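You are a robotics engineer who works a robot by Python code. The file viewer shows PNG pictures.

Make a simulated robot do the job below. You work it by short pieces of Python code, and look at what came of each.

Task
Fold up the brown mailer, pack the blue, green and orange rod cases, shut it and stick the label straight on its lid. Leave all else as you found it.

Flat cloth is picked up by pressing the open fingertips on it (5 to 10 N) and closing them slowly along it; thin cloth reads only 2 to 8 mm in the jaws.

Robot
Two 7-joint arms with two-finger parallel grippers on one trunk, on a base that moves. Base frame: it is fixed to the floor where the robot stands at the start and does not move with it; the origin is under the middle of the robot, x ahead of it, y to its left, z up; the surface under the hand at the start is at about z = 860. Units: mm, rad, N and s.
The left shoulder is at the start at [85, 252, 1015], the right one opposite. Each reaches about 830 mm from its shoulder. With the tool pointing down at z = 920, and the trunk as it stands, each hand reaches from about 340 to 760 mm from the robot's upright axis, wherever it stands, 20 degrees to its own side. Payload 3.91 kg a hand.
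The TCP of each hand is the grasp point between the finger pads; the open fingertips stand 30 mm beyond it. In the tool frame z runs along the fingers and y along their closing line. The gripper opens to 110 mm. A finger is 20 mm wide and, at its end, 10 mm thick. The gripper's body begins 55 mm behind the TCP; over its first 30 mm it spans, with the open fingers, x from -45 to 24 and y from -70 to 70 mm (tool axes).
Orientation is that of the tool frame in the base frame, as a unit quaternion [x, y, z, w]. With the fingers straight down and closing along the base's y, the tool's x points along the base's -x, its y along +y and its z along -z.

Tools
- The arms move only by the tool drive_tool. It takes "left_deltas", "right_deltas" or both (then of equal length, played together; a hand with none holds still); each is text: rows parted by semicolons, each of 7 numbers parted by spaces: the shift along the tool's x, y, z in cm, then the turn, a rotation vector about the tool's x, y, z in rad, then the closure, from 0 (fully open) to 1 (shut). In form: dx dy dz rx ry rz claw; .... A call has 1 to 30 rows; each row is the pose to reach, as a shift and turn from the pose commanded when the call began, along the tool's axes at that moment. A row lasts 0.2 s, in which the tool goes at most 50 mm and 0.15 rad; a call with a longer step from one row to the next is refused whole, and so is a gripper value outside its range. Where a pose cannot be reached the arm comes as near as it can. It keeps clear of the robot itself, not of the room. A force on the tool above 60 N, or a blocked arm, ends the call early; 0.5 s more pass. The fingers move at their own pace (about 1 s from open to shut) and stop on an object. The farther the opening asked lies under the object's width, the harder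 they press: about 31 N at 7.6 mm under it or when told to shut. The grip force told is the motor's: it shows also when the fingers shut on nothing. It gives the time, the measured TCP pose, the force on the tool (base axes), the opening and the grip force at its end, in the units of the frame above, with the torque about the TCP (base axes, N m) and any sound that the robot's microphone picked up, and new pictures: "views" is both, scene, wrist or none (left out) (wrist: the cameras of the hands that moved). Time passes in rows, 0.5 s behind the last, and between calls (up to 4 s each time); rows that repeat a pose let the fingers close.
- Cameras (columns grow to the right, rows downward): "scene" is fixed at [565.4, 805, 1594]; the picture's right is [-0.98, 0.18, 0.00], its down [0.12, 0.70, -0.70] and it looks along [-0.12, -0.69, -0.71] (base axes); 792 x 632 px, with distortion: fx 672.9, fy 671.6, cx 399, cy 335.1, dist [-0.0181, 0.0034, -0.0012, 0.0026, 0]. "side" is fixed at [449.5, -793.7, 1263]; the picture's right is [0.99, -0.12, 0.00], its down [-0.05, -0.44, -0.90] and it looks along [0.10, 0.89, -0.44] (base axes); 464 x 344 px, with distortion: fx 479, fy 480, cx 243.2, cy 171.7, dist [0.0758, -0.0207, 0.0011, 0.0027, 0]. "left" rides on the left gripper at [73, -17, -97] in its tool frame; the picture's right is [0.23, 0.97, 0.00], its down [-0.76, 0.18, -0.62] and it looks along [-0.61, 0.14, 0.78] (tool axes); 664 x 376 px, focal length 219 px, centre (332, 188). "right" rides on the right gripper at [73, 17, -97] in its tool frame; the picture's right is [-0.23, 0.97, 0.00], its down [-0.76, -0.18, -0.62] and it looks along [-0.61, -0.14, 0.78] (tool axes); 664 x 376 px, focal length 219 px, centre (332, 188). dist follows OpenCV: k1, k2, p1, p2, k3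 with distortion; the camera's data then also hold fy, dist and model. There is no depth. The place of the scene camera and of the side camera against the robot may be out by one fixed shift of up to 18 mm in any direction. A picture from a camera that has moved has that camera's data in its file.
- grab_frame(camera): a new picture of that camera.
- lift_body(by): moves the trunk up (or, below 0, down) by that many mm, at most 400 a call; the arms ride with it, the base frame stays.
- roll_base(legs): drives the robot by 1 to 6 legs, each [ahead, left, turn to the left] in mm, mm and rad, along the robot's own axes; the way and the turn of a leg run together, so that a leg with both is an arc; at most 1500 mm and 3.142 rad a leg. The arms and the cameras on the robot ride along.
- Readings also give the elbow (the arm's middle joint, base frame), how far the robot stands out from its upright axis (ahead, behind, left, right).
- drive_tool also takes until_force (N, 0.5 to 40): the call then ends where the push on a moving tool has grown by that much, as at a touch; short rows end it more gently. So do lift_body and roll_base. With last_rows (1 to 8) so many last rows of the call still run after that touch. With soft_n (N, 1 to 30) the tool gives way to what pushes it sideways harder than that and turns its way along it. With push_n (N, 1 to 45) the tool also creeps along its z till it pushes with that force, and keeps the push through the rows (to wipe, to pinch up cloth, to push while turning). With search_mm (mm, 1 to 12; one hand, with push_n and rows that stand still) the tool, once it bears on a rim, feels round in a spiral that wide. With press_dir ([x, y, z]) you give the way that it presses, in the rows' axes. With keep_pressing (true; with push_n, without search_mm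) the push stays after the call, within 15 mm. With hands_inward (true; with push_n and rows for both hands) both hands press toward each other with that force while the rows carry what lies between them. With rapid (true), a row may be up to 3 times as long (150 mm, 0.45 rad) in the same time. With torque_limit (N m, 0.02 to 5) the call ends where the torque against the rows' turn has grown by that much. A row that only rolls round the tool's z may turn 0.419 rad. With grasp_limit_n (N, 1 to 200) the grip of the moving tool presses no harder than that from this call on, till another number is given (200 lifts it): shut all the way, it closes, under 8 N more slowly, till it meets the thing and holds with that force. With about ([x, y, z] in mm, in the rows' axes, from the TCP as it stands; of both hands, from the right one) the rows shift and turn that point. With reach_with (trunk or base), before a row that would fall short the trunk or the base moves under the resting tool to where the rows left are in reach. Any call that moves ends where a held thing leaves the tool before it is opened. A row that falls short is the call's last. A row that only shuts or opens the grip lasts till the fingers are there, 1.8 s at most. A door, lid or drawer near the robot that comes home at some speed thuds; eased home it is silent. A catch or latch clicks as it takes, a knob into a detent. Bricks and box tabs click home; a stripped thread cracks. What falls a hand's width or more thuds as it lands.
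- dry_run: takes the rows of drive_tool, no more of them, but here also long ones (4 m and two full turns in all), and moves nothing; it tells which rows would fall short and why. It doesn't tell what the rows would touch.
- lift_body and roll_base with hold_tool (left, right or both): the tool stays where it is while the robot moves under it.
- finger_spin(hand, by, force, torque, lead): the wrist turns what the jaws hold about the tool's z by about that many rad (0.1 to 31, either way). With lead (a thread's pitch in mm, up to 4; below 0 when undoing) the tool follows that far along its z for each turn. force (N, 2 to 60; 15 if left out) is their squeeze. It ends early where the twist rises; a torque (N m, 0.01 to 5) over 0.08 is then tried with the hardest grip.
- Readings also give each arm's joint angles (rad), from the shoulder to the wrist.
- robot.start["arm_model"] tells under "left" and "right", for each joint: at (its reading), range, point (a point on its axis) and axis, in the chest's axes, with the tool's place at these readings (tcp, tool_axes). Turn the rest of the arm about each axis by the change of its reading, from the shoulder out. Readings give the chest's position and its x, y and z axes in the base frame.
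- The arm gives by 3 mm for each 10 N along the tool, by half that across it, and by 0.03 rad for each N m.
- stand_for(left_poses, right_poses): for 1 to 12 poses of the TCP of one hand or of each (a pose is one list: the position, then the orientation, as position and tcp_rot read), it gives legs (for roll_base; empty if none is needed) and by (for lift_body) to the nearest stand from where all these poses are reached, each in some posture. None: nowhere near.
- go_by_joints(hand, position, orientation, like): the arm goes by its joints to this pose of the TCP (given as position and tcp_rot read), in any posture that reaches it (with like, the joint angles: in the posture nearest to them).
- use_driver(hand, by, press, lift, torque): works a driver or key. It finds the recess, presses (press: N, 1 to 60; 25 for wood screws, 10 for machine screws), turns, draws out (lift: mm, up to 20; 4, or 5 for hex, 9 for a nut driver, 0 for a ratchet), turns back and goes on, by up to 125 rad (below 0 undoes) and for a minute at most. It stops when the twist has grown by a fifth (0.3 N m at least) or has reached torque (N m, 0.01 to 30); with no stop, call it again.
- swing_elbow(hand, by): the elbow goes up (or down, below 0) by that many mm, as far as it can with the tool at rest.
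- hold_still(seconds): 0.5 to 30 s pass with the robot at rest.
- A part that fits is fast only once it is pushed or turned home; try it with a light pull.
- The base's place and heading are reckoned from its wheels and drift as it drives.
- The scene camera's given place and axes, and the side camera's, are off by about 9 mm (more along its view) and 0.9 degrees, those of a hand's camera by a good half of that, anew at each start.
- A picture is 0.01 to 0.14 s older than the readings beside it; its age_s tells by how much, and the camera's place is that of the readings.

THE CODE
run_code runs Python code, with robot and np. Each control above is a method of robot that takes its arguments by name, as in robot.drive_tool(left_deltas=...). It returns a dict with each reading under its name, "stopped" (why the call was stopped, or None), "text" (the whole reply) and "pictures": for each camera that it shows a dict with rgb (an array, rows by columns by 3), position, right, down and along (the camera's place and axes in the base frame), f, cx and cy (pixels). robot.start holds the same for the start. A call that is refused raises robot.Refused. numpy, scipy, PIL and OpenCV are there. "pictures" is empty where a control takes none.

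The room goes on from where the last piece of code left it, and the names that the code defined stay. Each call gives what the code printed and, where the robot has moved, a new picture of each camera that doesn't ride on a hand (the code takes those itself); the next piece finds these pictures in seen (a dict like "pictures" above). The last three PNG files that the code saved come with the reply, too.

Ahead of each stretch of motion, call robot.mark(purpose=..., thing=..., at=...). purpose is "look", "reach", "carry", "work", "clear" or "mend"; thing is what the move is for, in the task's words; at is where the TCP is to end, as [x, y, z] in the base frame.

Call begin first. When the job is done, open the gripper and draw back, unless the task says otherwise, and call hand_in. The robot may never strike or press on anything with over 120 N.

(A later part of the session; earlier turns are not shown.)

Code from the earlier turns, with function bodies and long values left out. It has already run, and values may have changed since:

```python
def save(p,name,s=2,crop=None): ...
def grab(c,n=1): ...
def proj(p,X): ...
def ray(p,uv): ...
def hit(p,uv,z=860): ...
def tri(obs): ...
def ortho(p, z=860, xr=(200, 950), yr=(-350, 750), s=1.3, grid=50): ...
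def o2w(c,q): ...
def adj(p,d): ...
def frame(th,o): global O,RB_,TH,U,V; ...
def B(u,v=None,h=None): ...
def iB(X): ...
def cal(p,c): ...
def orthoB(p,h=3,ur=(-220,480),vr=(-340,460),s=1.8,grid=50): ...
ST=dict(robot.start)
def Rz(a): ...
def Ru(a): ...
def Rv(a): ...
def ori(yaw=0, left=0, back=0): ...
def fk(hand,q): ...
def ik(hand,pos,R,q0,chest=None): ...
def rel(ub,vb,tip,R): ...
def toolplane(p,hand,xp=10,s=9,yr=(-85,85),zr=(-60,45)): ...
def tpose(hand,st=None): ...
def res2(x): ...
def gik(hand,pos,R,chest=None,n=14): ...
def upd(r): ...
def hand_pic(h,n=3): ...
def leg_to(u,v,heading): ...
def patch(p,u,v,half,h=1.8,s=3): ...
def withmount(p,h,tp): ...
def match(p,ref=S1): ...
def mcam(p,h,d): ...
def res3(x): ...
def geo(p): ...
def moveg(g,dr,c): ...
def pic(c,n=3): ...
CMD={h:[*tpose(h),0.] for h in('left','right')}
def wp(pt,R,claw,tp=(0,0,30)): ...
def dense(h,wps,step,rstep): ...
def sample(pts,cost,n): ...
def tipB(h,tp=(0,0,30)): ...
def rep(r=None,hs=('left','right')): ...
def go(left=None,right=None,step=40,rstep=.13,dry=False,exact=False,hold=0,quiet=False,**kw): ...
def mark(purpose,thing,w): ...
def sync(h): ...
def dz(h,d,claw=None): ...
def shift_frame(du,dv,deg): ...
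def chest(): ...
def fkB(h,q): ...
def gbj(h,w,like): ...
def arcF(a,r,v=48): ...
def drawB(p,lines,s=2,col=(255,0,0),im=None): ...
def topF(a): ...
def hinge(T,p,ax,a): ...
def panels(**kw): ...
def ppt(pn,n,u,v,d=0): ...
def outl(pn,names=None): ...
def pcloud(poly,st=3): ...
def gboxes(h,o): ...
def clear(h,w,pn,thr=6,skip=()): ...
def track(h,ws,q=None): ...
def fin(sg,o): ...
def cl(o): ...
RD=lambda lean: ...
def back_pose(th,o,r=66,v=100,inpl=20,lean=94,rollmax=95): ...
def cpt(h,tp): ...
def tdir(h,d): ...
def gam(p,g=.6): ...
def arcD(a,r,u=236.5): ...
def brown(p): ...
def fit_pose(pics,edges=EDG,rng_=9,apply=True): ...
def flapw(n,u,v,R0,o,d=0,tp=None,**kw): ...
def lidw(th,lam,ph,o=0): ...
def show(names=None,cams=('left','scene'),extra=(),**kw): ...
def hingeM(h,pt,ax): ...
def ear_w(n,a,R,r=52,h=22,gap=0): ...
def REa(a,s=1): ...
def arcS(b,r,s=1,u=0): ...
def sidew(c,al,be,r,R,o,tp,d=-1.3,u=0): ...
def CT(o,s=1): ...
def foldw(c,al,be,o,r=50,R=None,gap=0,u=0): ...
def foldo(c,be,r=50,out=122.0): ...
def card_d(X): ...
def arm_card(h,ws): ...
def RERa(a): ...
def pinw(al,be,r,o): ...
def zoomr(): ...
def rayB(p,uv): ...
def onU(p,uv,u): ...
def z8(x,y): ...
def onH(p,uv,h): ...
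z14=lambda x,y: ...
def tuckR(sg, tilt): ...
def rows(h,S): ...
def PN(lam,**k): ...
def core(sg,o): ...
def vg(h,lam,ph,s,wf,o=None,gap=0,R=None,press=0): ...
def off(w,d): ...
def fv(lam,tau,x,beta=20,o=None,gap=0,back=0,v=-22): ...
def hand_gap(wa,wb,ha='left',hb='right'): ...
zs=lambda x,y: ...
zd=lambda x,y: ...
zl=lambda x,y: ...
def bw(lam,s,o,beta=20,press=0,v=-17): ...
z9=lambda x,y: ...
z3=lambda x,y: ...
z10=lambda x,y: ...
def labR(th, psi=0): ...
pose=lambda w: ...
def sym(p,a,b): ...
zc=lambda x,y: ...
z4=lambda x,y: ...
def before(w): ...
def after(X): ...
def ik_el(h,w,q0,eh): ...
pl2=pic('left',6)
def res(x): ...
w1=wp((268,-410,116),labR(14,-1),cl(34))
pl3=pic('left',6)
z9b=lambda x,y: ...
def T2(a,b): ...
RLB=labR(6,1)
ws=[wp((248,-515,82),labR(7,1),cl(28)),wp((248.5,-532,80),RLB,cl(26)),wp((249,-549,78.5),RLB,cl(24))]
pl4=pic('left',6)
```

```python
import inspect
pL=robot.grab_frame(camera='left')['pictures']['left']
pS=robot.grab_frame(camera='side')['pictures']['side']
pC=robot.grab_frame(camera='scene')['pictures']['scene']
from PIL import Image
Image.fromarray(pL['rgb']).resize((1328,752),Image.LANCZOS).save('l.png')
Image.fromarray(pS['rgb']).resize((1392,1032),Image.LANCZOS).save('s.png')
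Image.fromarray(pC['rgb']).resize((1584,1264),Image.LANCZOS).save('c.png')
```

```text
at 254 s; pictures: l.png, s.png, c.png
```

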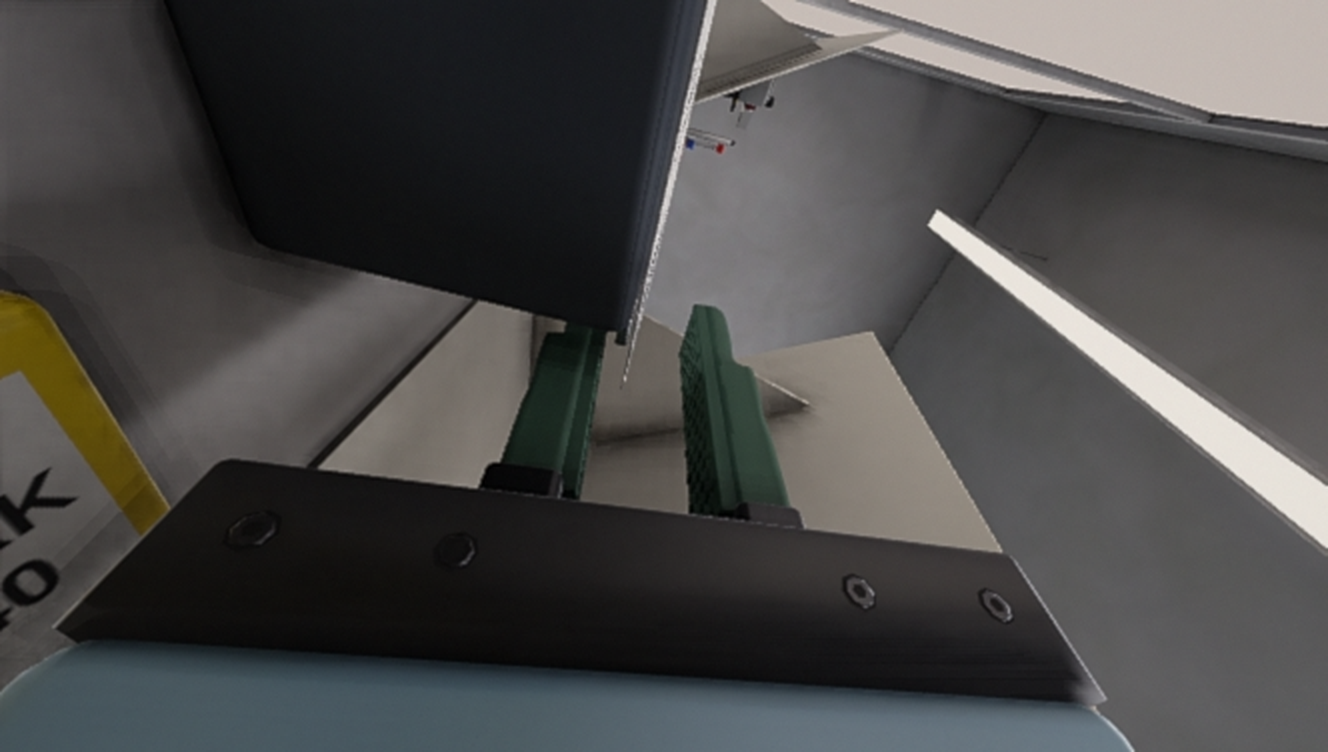

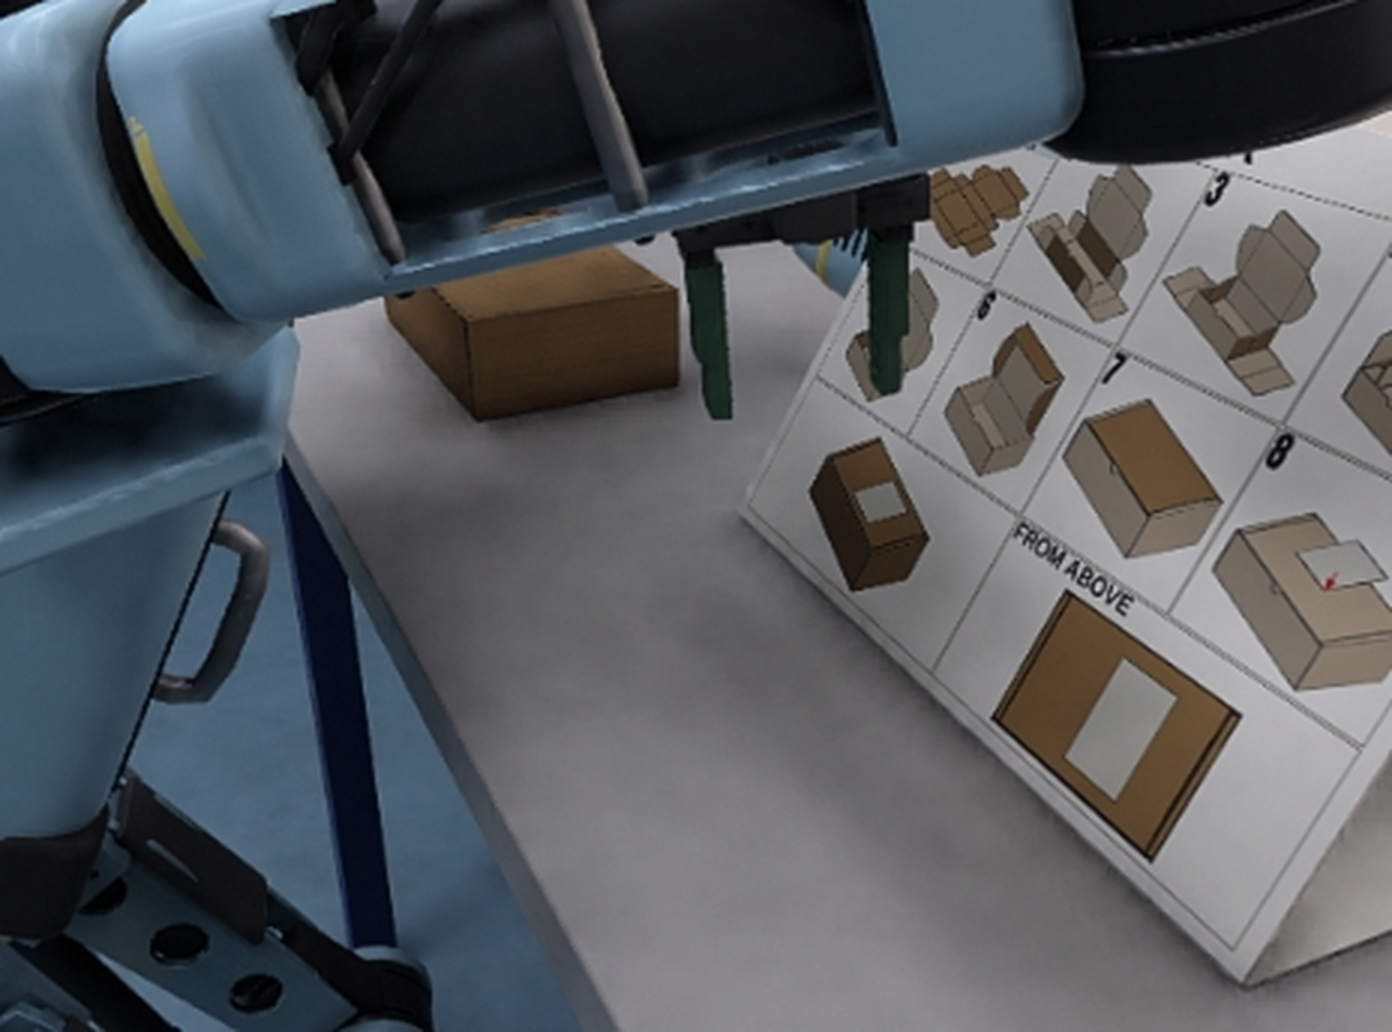

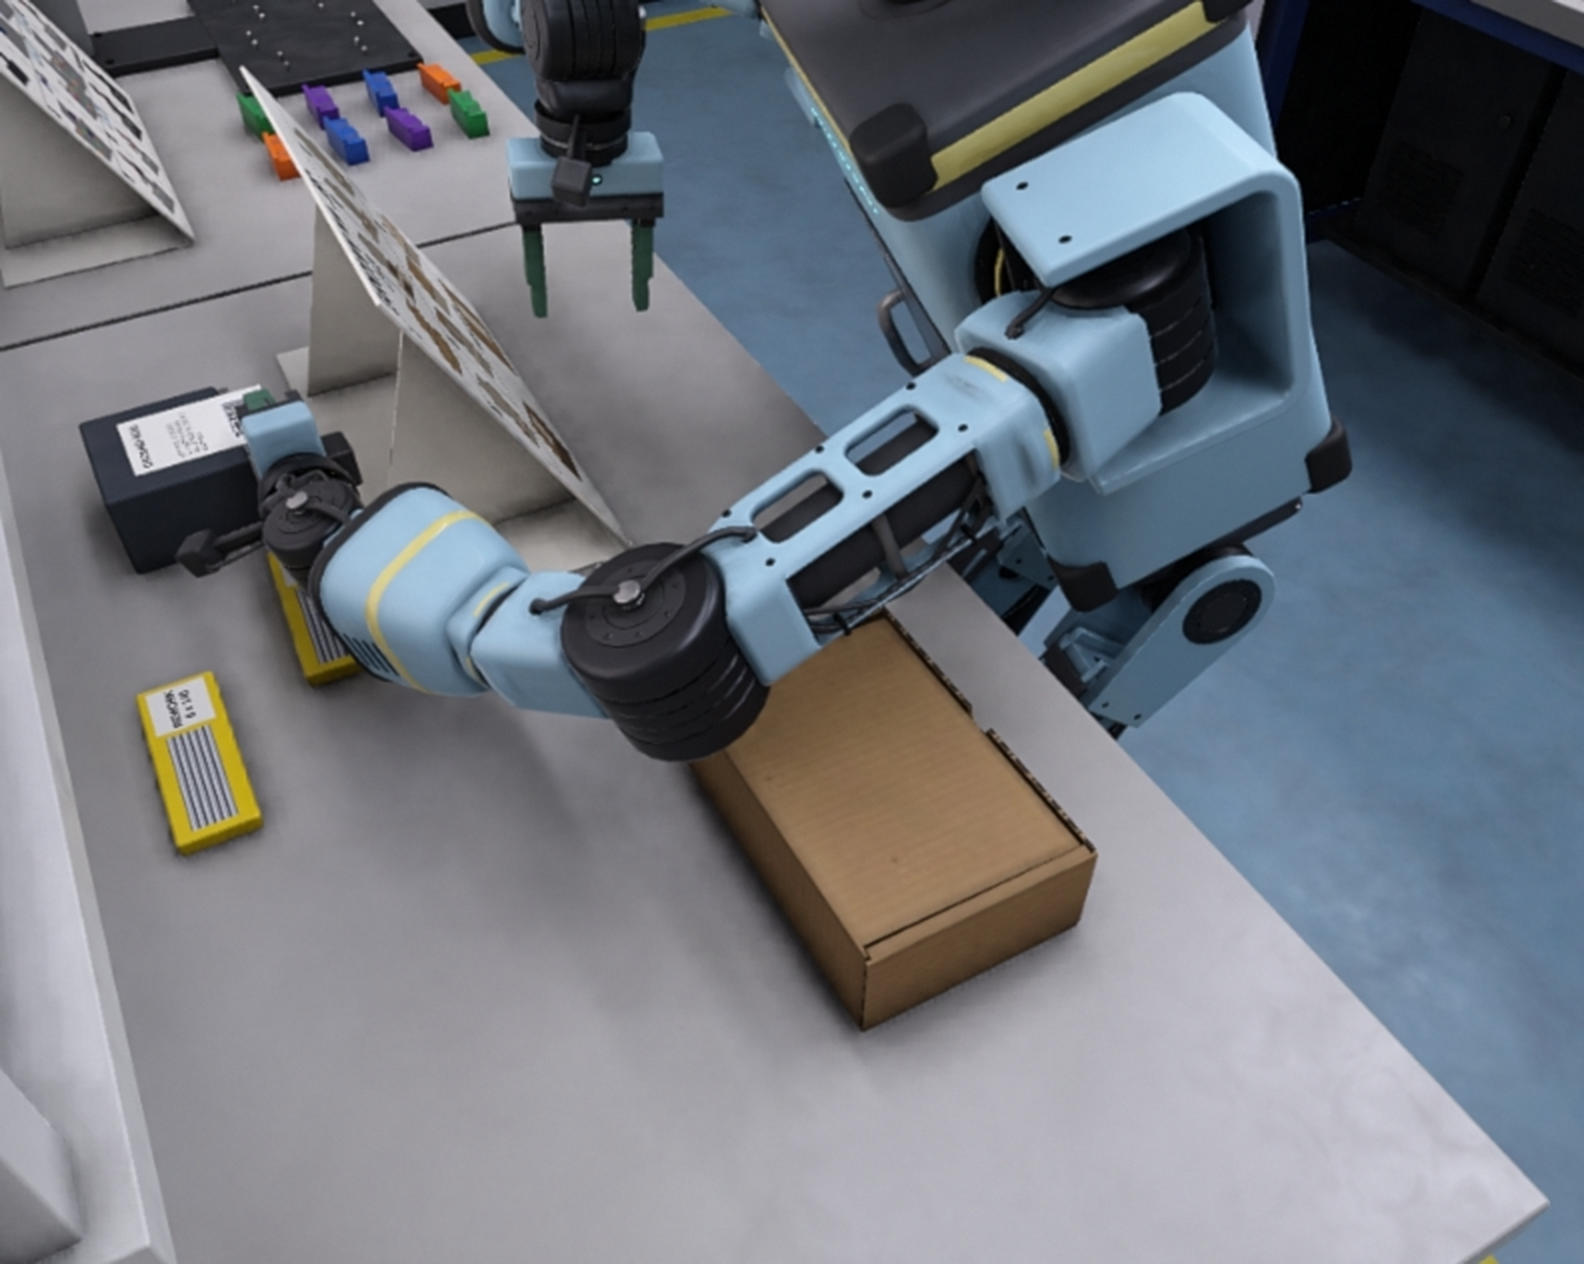

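```python
p=pic('left',5)
save(gam(p,.7),'l.png',s=6,crop=(240,110,420,280))
q=pic('scene',5)
save(gam(q,.85),'c.png',s=8,crop=(30,170,190,300))
print(tipB('left'), cpt('left',(0,0,30)), CMD['left'][2])
for k in ST: print(k, ST[k] if not isinstance(ST[k],dict) else {a:b for a,b in ST[k].items()})
pp,R=tpose('left'); print(RB_.T@R)
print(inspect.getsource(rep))
```

```text
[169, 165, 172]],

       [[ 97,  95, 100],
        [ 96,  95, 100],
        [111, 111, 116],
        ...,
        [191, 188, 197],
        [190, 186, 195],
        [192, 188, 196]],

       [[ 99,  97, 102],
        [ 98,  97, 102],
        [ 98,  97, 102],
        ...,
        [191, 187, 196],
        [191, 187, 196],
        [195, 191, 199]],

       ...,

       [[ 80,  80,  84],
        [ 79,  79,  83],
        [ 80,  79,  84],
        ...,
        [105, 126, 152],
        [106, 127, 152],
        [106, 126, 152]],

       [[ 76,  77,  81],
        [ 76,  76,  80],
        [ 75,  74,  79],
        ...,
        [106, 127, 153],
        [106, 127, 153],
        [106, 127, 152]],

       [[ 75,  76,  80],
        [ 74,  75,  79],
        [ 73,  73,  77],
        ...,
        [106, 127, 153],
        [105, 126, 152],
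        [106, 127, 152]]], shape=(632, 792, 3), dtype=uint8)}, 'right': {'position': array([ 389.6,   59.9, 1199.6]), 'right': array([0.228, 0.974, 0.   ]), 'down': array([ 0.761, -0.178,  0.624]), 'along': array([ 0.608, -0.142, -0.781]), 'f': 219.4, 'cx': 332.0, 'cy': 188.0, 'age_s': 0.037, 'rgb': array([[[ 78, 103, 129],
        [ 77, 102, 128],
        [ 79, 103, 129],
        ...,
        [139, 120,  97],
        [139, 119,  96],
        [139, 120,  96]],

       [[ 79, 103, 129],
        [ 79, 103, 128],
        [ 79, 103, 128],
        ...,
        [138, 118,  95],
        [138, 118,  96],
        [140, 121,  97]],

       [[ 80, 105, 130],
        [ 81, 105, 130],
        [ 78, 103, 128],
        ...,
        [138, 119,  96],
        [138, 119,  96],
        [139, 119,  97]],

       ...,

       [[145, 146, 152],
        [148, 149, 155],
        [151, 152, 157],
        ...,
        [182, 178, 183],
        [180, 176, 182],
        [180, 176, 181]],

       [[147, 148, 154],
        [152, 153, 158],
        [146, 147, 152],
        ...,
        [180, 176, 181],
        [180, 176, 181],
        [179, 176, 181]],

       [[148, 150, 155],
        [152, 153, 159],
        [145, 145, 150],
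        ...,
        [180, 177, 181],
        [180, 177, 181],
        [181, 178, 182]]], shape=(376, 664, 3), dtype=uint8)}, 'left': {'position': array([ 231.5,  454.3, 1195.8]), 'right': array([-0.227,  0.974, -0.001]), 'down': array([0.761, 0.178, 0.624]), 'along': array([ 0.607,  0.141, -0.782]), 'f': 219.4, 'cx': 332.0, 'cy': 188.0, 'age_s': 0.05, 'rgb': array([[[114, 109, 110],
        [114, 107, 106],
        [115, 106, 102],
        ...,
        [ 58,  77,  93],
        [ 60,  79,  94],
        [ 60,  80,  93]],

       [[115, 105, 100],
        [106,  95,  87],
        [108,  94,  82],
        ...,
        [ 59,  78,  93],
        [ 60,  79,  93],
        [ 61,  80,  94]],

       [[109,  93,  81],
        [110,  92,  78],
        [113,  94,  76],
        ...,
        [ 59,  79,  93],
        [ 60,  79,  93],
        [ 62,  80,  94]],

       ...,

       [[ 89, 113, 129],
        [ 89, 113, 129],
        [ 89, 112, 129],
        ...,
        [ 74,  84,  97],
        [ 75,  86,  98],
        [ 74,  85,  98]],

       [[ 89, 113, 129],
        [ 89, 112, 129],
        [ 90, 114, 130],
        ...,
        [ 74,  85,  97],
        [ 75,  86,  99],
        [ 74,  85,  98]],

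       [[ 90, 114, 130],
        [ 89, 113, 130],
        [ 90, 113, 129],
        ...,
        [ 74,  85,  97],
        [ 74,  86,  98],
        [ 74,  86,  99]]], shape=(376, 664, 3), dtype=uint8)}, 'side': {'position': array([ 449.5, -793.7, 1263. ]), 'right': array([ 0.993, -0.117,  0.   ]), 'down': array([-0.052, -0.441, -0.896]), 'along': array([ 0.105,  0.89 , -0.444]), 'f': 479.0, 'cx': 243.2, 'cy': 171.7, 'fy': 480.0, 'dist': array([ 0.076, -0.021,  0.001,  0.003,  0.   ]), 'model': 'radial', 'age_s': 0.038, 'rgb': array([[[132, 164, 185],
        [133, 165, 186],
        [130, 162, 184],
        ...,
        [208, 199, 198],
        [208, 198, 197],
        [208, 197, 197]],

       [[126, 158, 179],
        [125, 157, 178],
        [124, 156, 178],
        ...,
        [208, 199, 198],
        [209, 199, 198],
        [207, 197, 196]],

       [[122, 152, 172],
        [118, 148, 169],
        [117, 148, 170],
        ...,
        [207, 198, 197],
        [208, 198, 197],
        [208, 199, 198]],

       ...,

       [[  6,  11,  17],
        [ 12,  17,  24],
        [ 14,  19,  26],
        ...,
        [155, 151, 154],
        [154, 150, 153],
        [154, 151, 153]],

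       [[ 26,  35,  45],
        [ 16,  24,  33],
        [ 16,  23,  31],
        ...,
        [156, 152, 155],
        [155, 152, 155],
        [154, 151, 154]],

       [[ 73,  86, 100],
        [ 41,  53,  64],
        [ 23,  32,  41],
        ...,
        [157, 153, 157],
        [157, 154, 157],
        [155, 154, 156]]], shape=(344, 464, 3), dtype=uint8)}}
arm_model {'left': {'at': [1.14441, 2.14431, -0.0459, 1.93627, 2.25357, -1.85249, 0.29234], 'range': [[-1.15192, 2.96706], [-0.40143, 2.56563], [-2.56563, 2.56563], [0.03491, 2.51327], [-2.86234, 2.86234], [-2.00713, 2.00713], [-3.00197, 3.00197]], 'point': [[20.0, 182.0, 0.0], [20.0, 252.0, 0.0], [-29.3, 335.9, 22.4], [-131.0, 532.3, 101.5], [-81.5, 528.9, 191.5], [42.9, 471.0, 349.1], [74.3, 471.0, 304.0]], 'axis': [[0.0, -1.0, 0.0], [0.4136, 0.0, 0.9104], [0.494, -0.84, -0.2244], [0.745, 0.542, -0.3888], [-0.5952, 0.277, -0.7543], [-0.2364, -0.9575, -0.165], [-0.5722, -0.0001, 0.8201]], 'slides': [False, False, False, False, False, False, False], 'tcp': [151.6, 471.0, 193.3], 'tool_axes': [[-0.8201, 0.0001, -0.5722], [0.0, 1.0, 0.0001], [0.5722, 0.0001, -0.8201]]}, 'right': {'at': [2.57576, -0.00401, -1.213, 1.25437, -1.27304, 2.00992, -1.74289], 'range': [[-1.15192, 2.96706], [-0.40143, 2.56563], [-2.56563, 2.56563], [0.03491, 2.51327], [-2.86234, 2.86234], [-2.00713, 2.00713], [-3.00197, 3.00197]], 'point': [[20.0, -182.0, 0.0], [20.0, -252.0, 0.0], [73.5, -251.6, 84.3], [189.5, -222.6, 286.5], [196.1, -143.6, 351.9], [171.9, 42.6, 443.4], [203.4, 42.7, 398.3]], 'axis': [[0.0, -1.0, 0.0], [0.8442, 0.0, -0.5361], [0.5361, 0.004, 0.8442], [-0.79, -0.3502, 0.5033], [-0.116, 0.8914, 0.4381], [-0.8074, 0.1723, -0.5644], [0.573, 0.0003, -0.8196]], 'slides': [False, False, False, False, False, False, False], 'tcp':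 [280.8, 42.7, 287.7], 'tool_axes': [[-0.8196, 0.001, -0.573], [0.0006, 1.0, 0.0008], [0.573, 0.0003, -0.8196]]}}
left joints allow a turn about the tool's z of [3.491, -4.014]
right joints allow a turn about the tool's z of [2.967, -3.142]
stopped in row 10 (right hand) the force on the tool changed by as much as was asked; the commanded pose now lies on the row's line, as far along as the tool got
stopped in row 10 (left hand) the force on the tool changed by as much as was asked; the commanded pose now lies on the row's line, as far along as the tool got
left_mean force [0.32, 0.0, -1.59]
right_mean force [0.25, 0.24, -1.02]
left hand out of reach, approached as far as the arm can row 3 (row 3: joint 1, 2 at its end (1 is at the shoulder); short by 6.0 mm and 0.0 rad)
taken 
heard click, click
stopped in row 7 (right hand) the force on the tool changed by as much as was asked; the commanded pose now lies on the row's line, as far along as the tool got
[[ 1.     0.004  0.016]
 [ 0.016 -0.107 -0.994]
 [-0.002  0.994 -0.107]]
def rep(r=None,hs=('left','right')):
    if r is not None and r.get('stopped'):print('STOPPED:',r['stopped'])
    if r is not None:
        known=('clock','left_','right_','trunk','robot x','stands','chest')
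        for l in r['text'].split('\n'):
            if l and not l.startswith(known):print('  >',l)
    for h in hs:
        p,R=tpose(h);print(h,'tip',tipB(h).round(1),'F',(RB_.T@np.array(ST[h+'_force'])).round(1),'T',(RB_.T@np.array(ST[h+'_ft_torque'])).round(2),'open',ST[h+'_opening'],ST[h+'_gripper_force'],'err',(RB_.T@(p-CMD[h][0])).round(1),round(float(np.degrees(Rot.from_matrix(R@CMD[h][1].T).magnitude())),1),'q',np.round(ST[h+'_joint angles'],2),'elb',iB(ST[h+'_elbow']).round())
at 254 s; pictures: l.png, c.png
```

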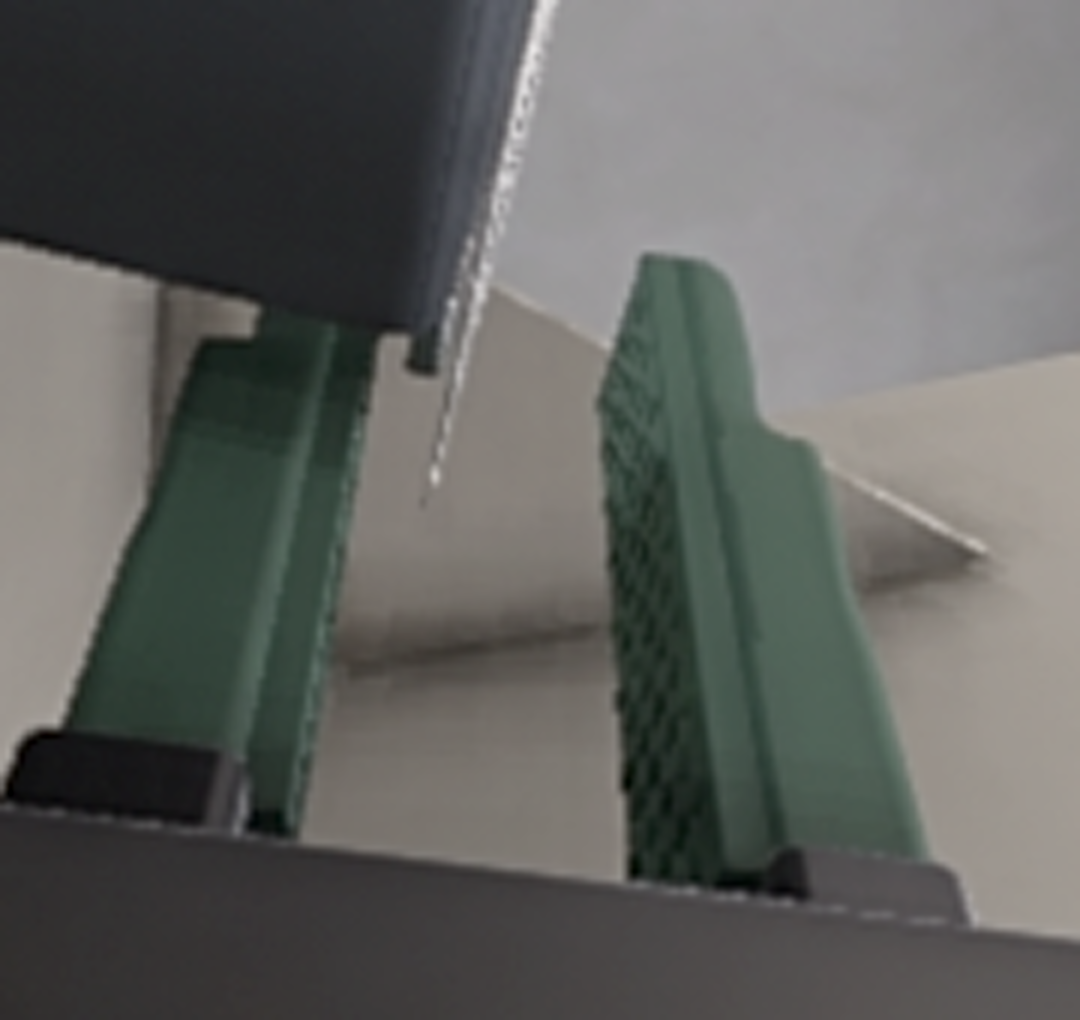

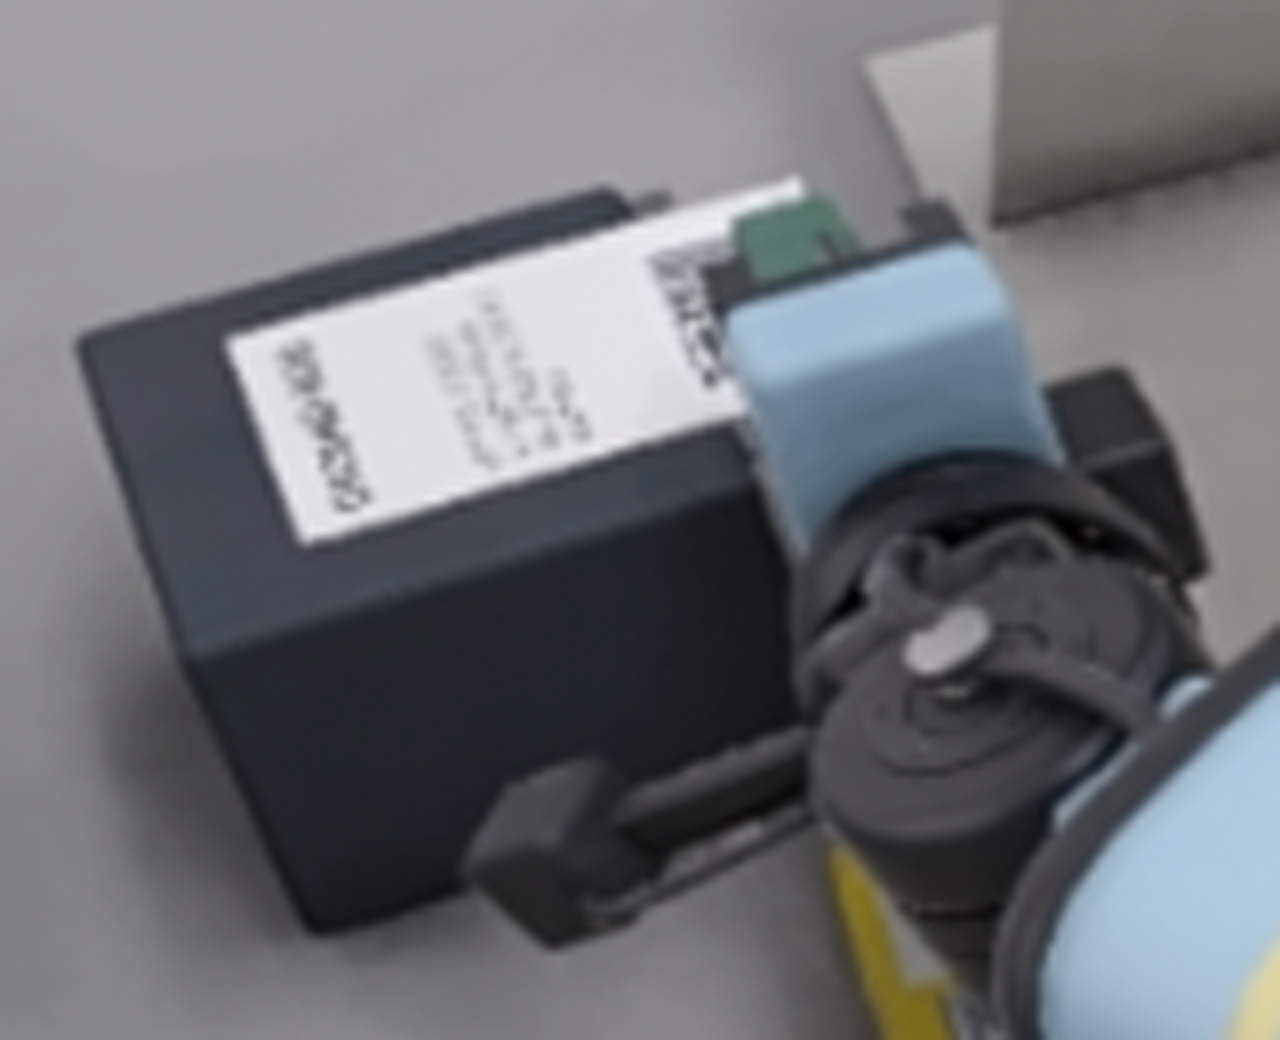

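```python
w1=wp((249,-549,79.5),RLB,cl(14));w2=wp((249,-549,80.5),RLB,cl(6));w3=wp((249,-549,81.5),RLB,1.0)
mark('reach','label',w3)
r=go(left=[w1,w2,w3,w3],exact=True)
p=pic('left',3);save(gam(p,.7),'l.png',s=2)
q=pic('scene',5)
save(gam(q,.85),'c.png',s=8,crop=(30,170,190,300))
```

```text
> left joints allow a turn about the tool's z of: [3.491, -4.014]
left tip [ 248.8 -548.5   81.2] F [ 1.1  0.1 -0.8] T [-0.01 -0.03  0.  ] open 0.0 30.0 err [-0.2  0.5 -0.4] 0.3 q [ 1.66  0.4  -1.54  1.32 -0.07  0.36 -0.28] elb [111. -60. 170.]
at 255 s; pictures: scene, side, l.png, c.png
```

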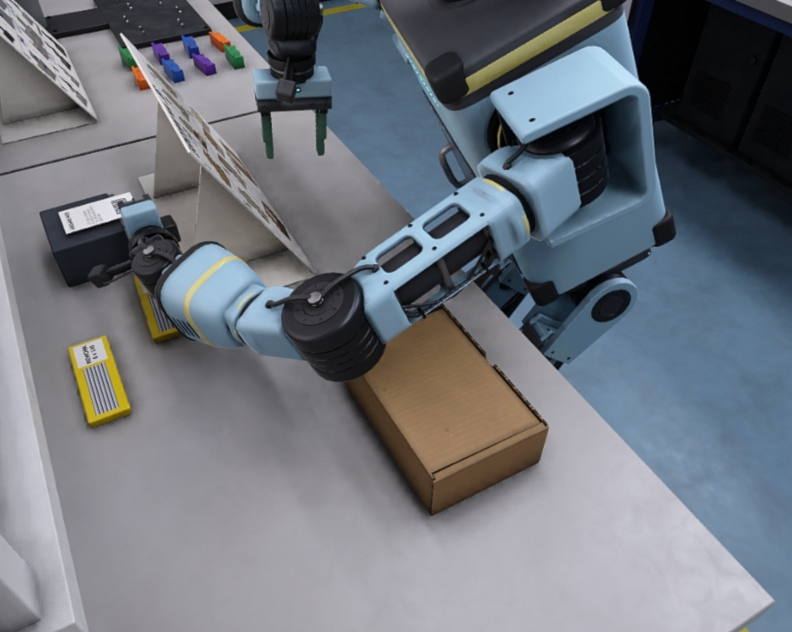

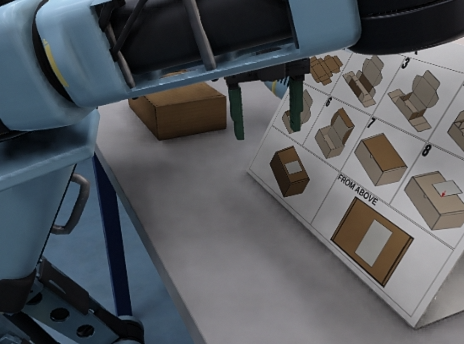

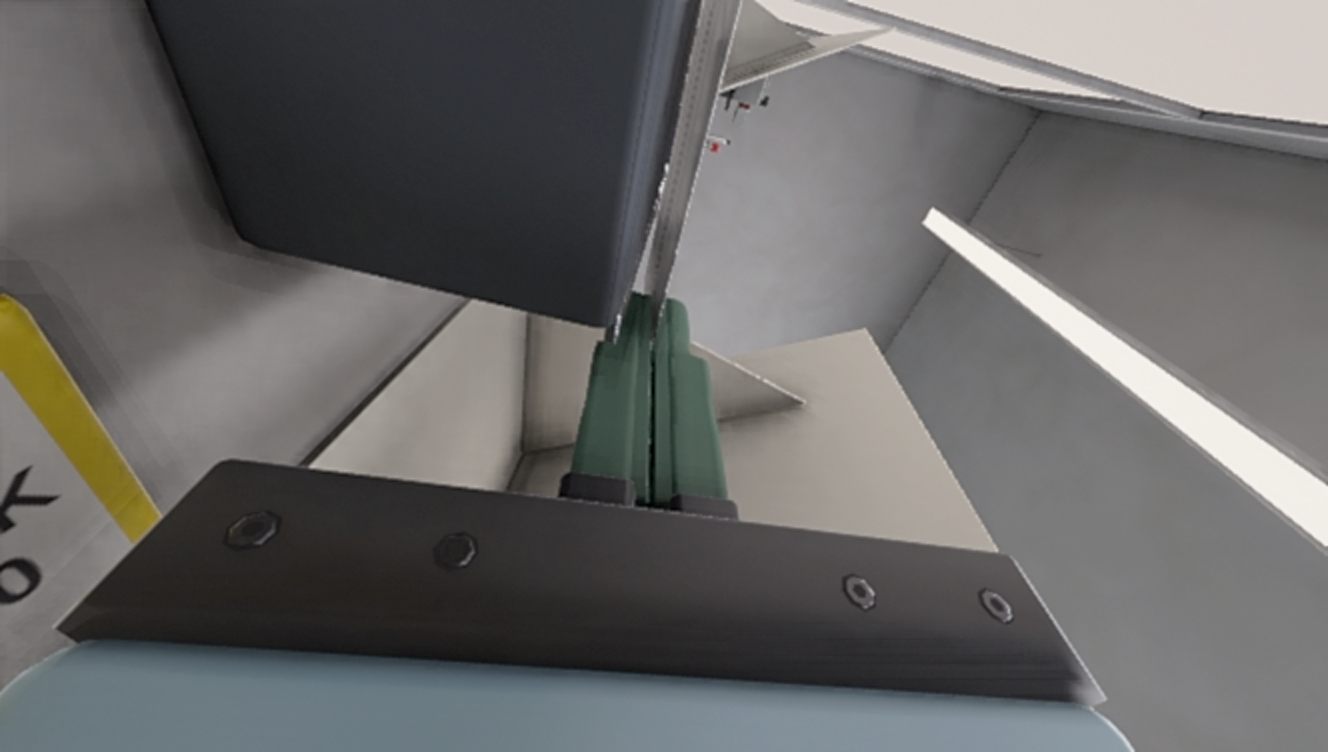

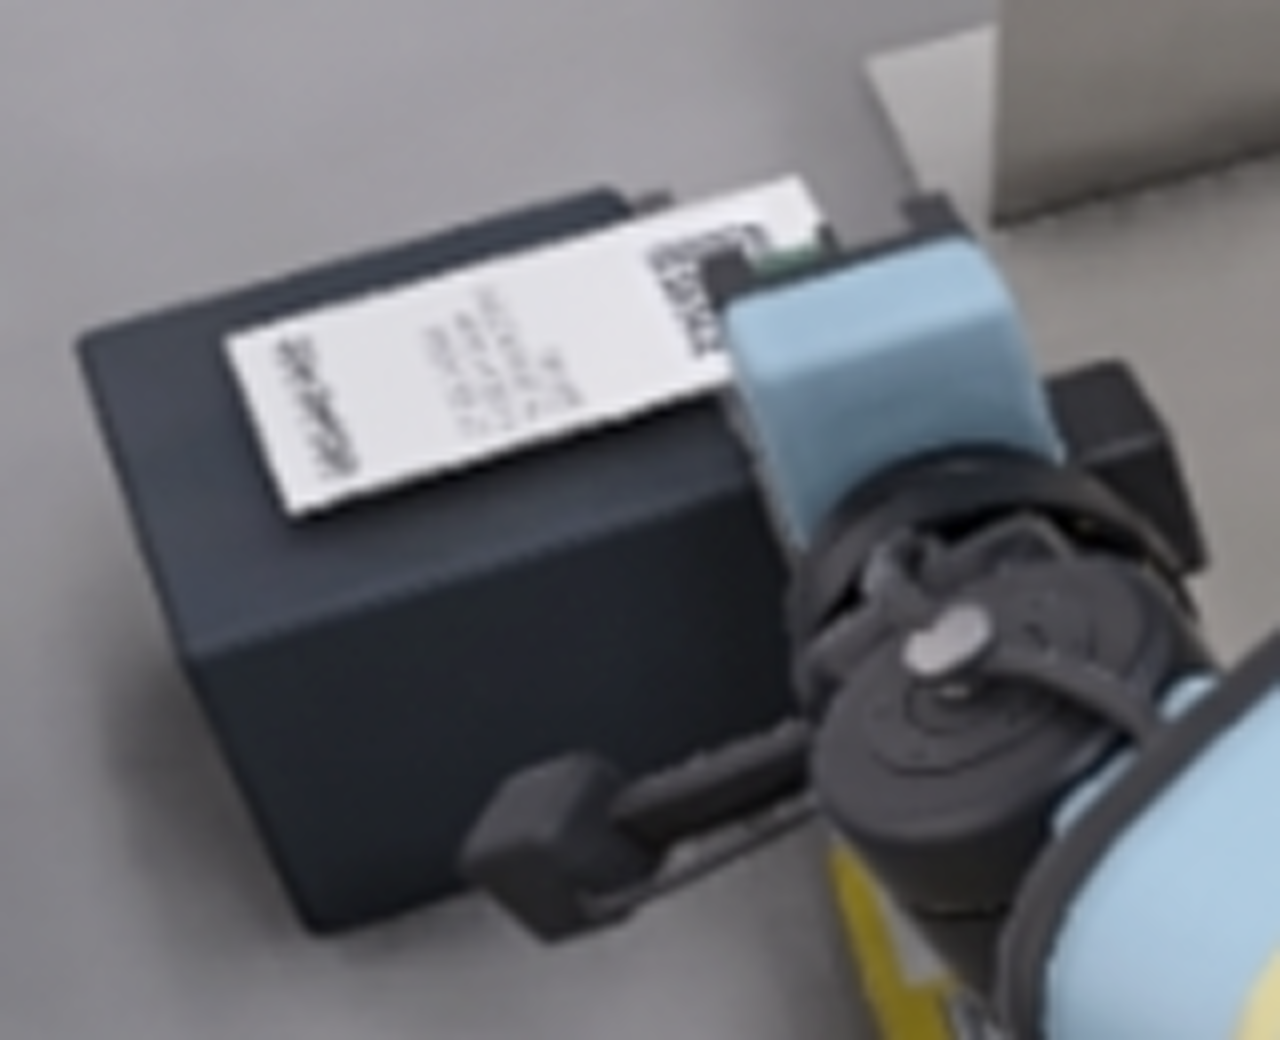

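```python
w4=wp((248,-546,108),labR(9,1),1.0)
mark('carry','label',w4)
r=go(left=[w4],step=7,until_force=8)
p=pic('left',3);save(gam(p,.7),'l.png',s=2)
q=pic('scene',5)
save(gam(q,.85),'c.png',s=6,crop=(20,150,220,320))
```

```text
> left joints allow a turn about the tool's z of: [3.665, -4.014]
left tip [ 246.6 -545.7  106.5] F [-0.8 -0.4  0.5] T [-0.01  0.03  0.  ] open 0.0 30.2 err [-1.4  0.3 -1.6] 0.3 q [ 1.79  0.43 -1.64  1.4  -0.07  0.3  -0.17] elb [119. -53. 205.]
at 256 s; pictures: scene, side, l.png, c.png
```

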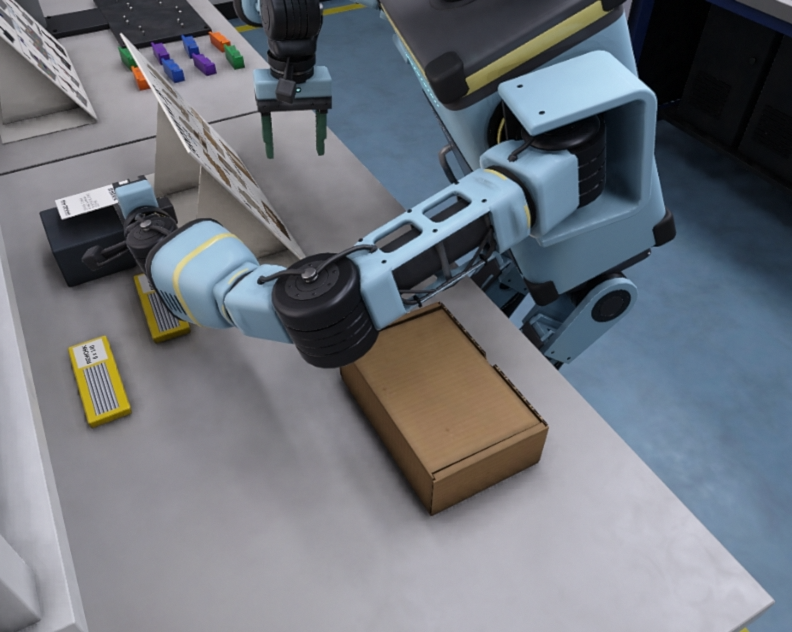

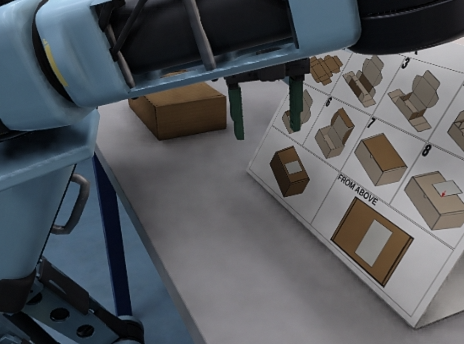

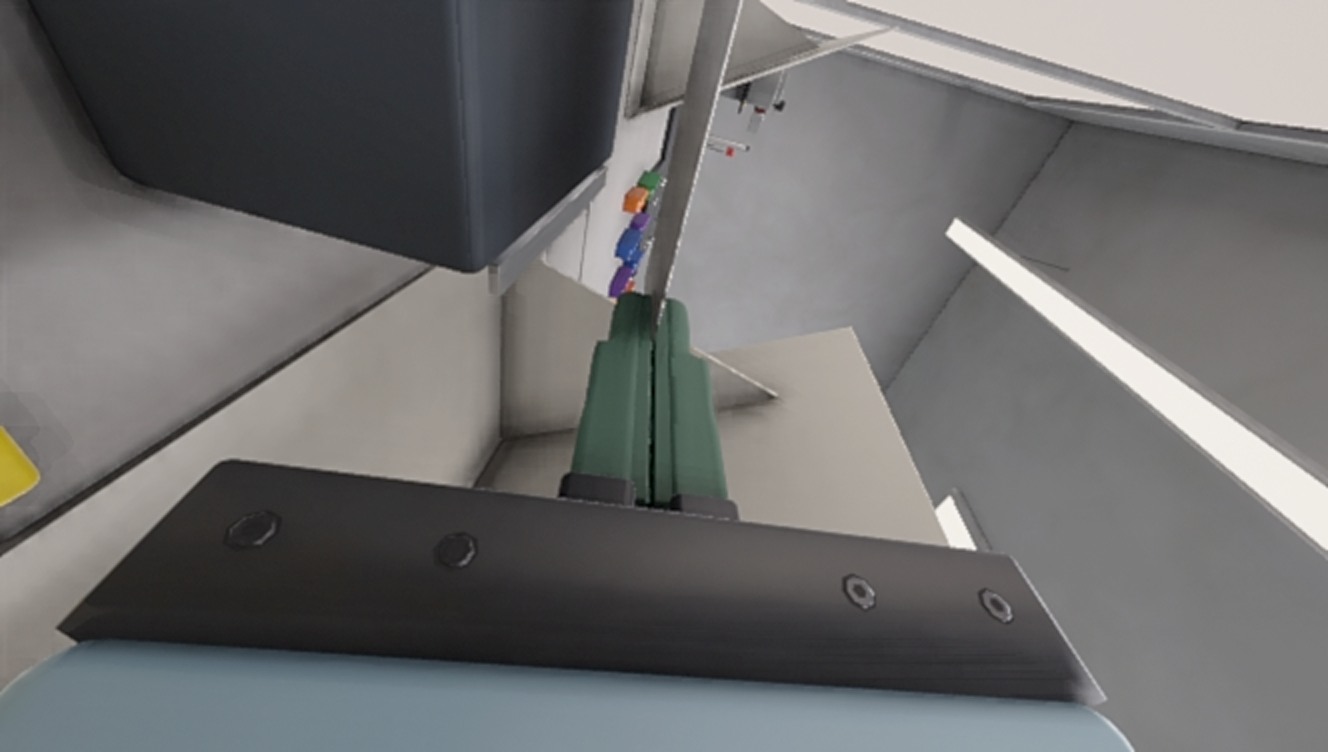

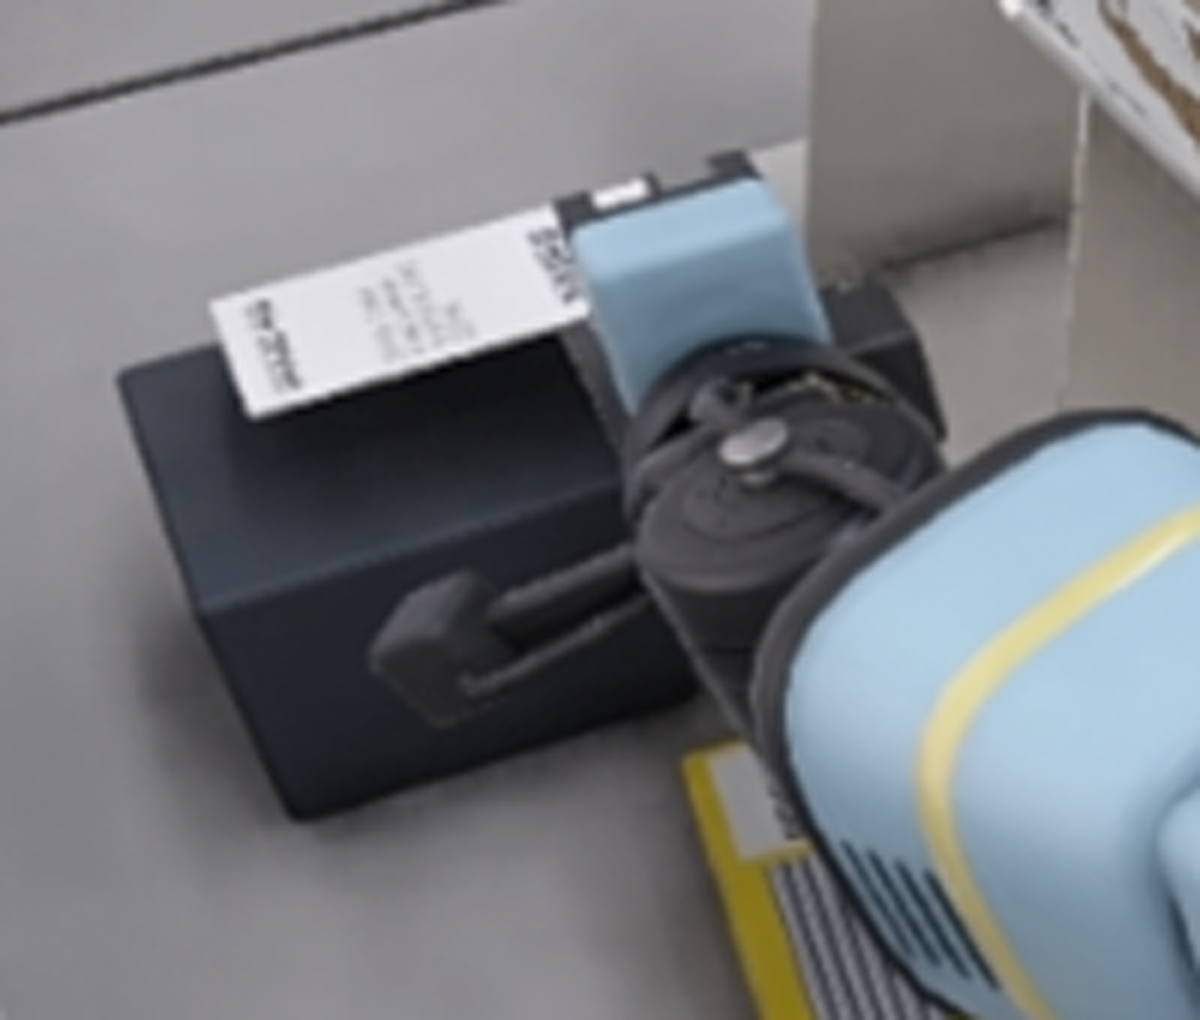

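```python
ws=[wp((262,-440,128),labR(15,0),1.0),wp((285,-310,160),labR(24,0),1.0)]
go(left=ws,dry=True)
```

```text
7 rows every row is in reach
at 256 s; pictures: scene, side
```

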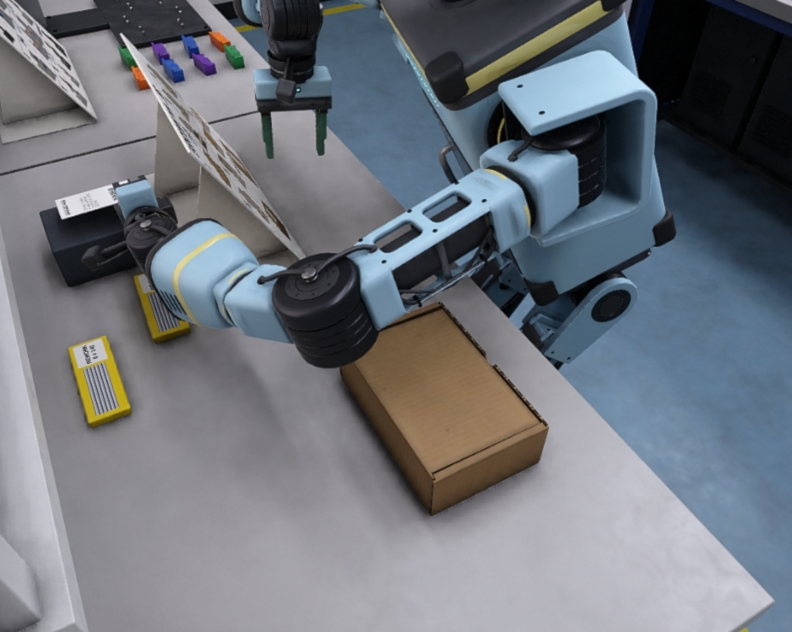

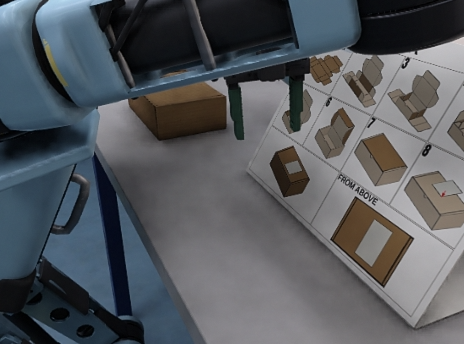

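```python
ws=[wp((265,-440,124),labR(15,0),1.0),wp((290,-305,160),labR(24,0),1.0)]
print(list(track('left',ws)), arm_card('left',ws))
mark('carry','label',ws[-1])
r=go(left=ws,step=30)
q=pic('scene',5)
save(gam(q,.85),'c.png',s=4,crop=(20,150,340,420))
```

```text
[(array([ 1.83,  0.69, -1.58,  1.54, -0.46,  0.46,  0.22]), np.float64(0.0), array([106.,  33., 228.])), (array([ 1.76,  0.94, -1.28,  1.57, -0.81,  0.85,  0.52]), np.float64(0.0), array([ 67., 109., 233.]))] [(102, 112, 0), (201, 213, 0)]
  > left joints allow a turn about the tool's z of: [3.665, -3.316]
left tip [ 291.8 -303.4  162.4] F [-0.2 -0.2 -0.5] T [ 0.02 -0.02 -0.03] open 0.0 29.5 err [1.8 1.6 2.5] 0.2 q [ 2.26  0.92 -2.    1.56 -0.22  0.7   0.12] elb [ 73. 103. 323.]
at 259 s; pictures: scene, side, c.png
```

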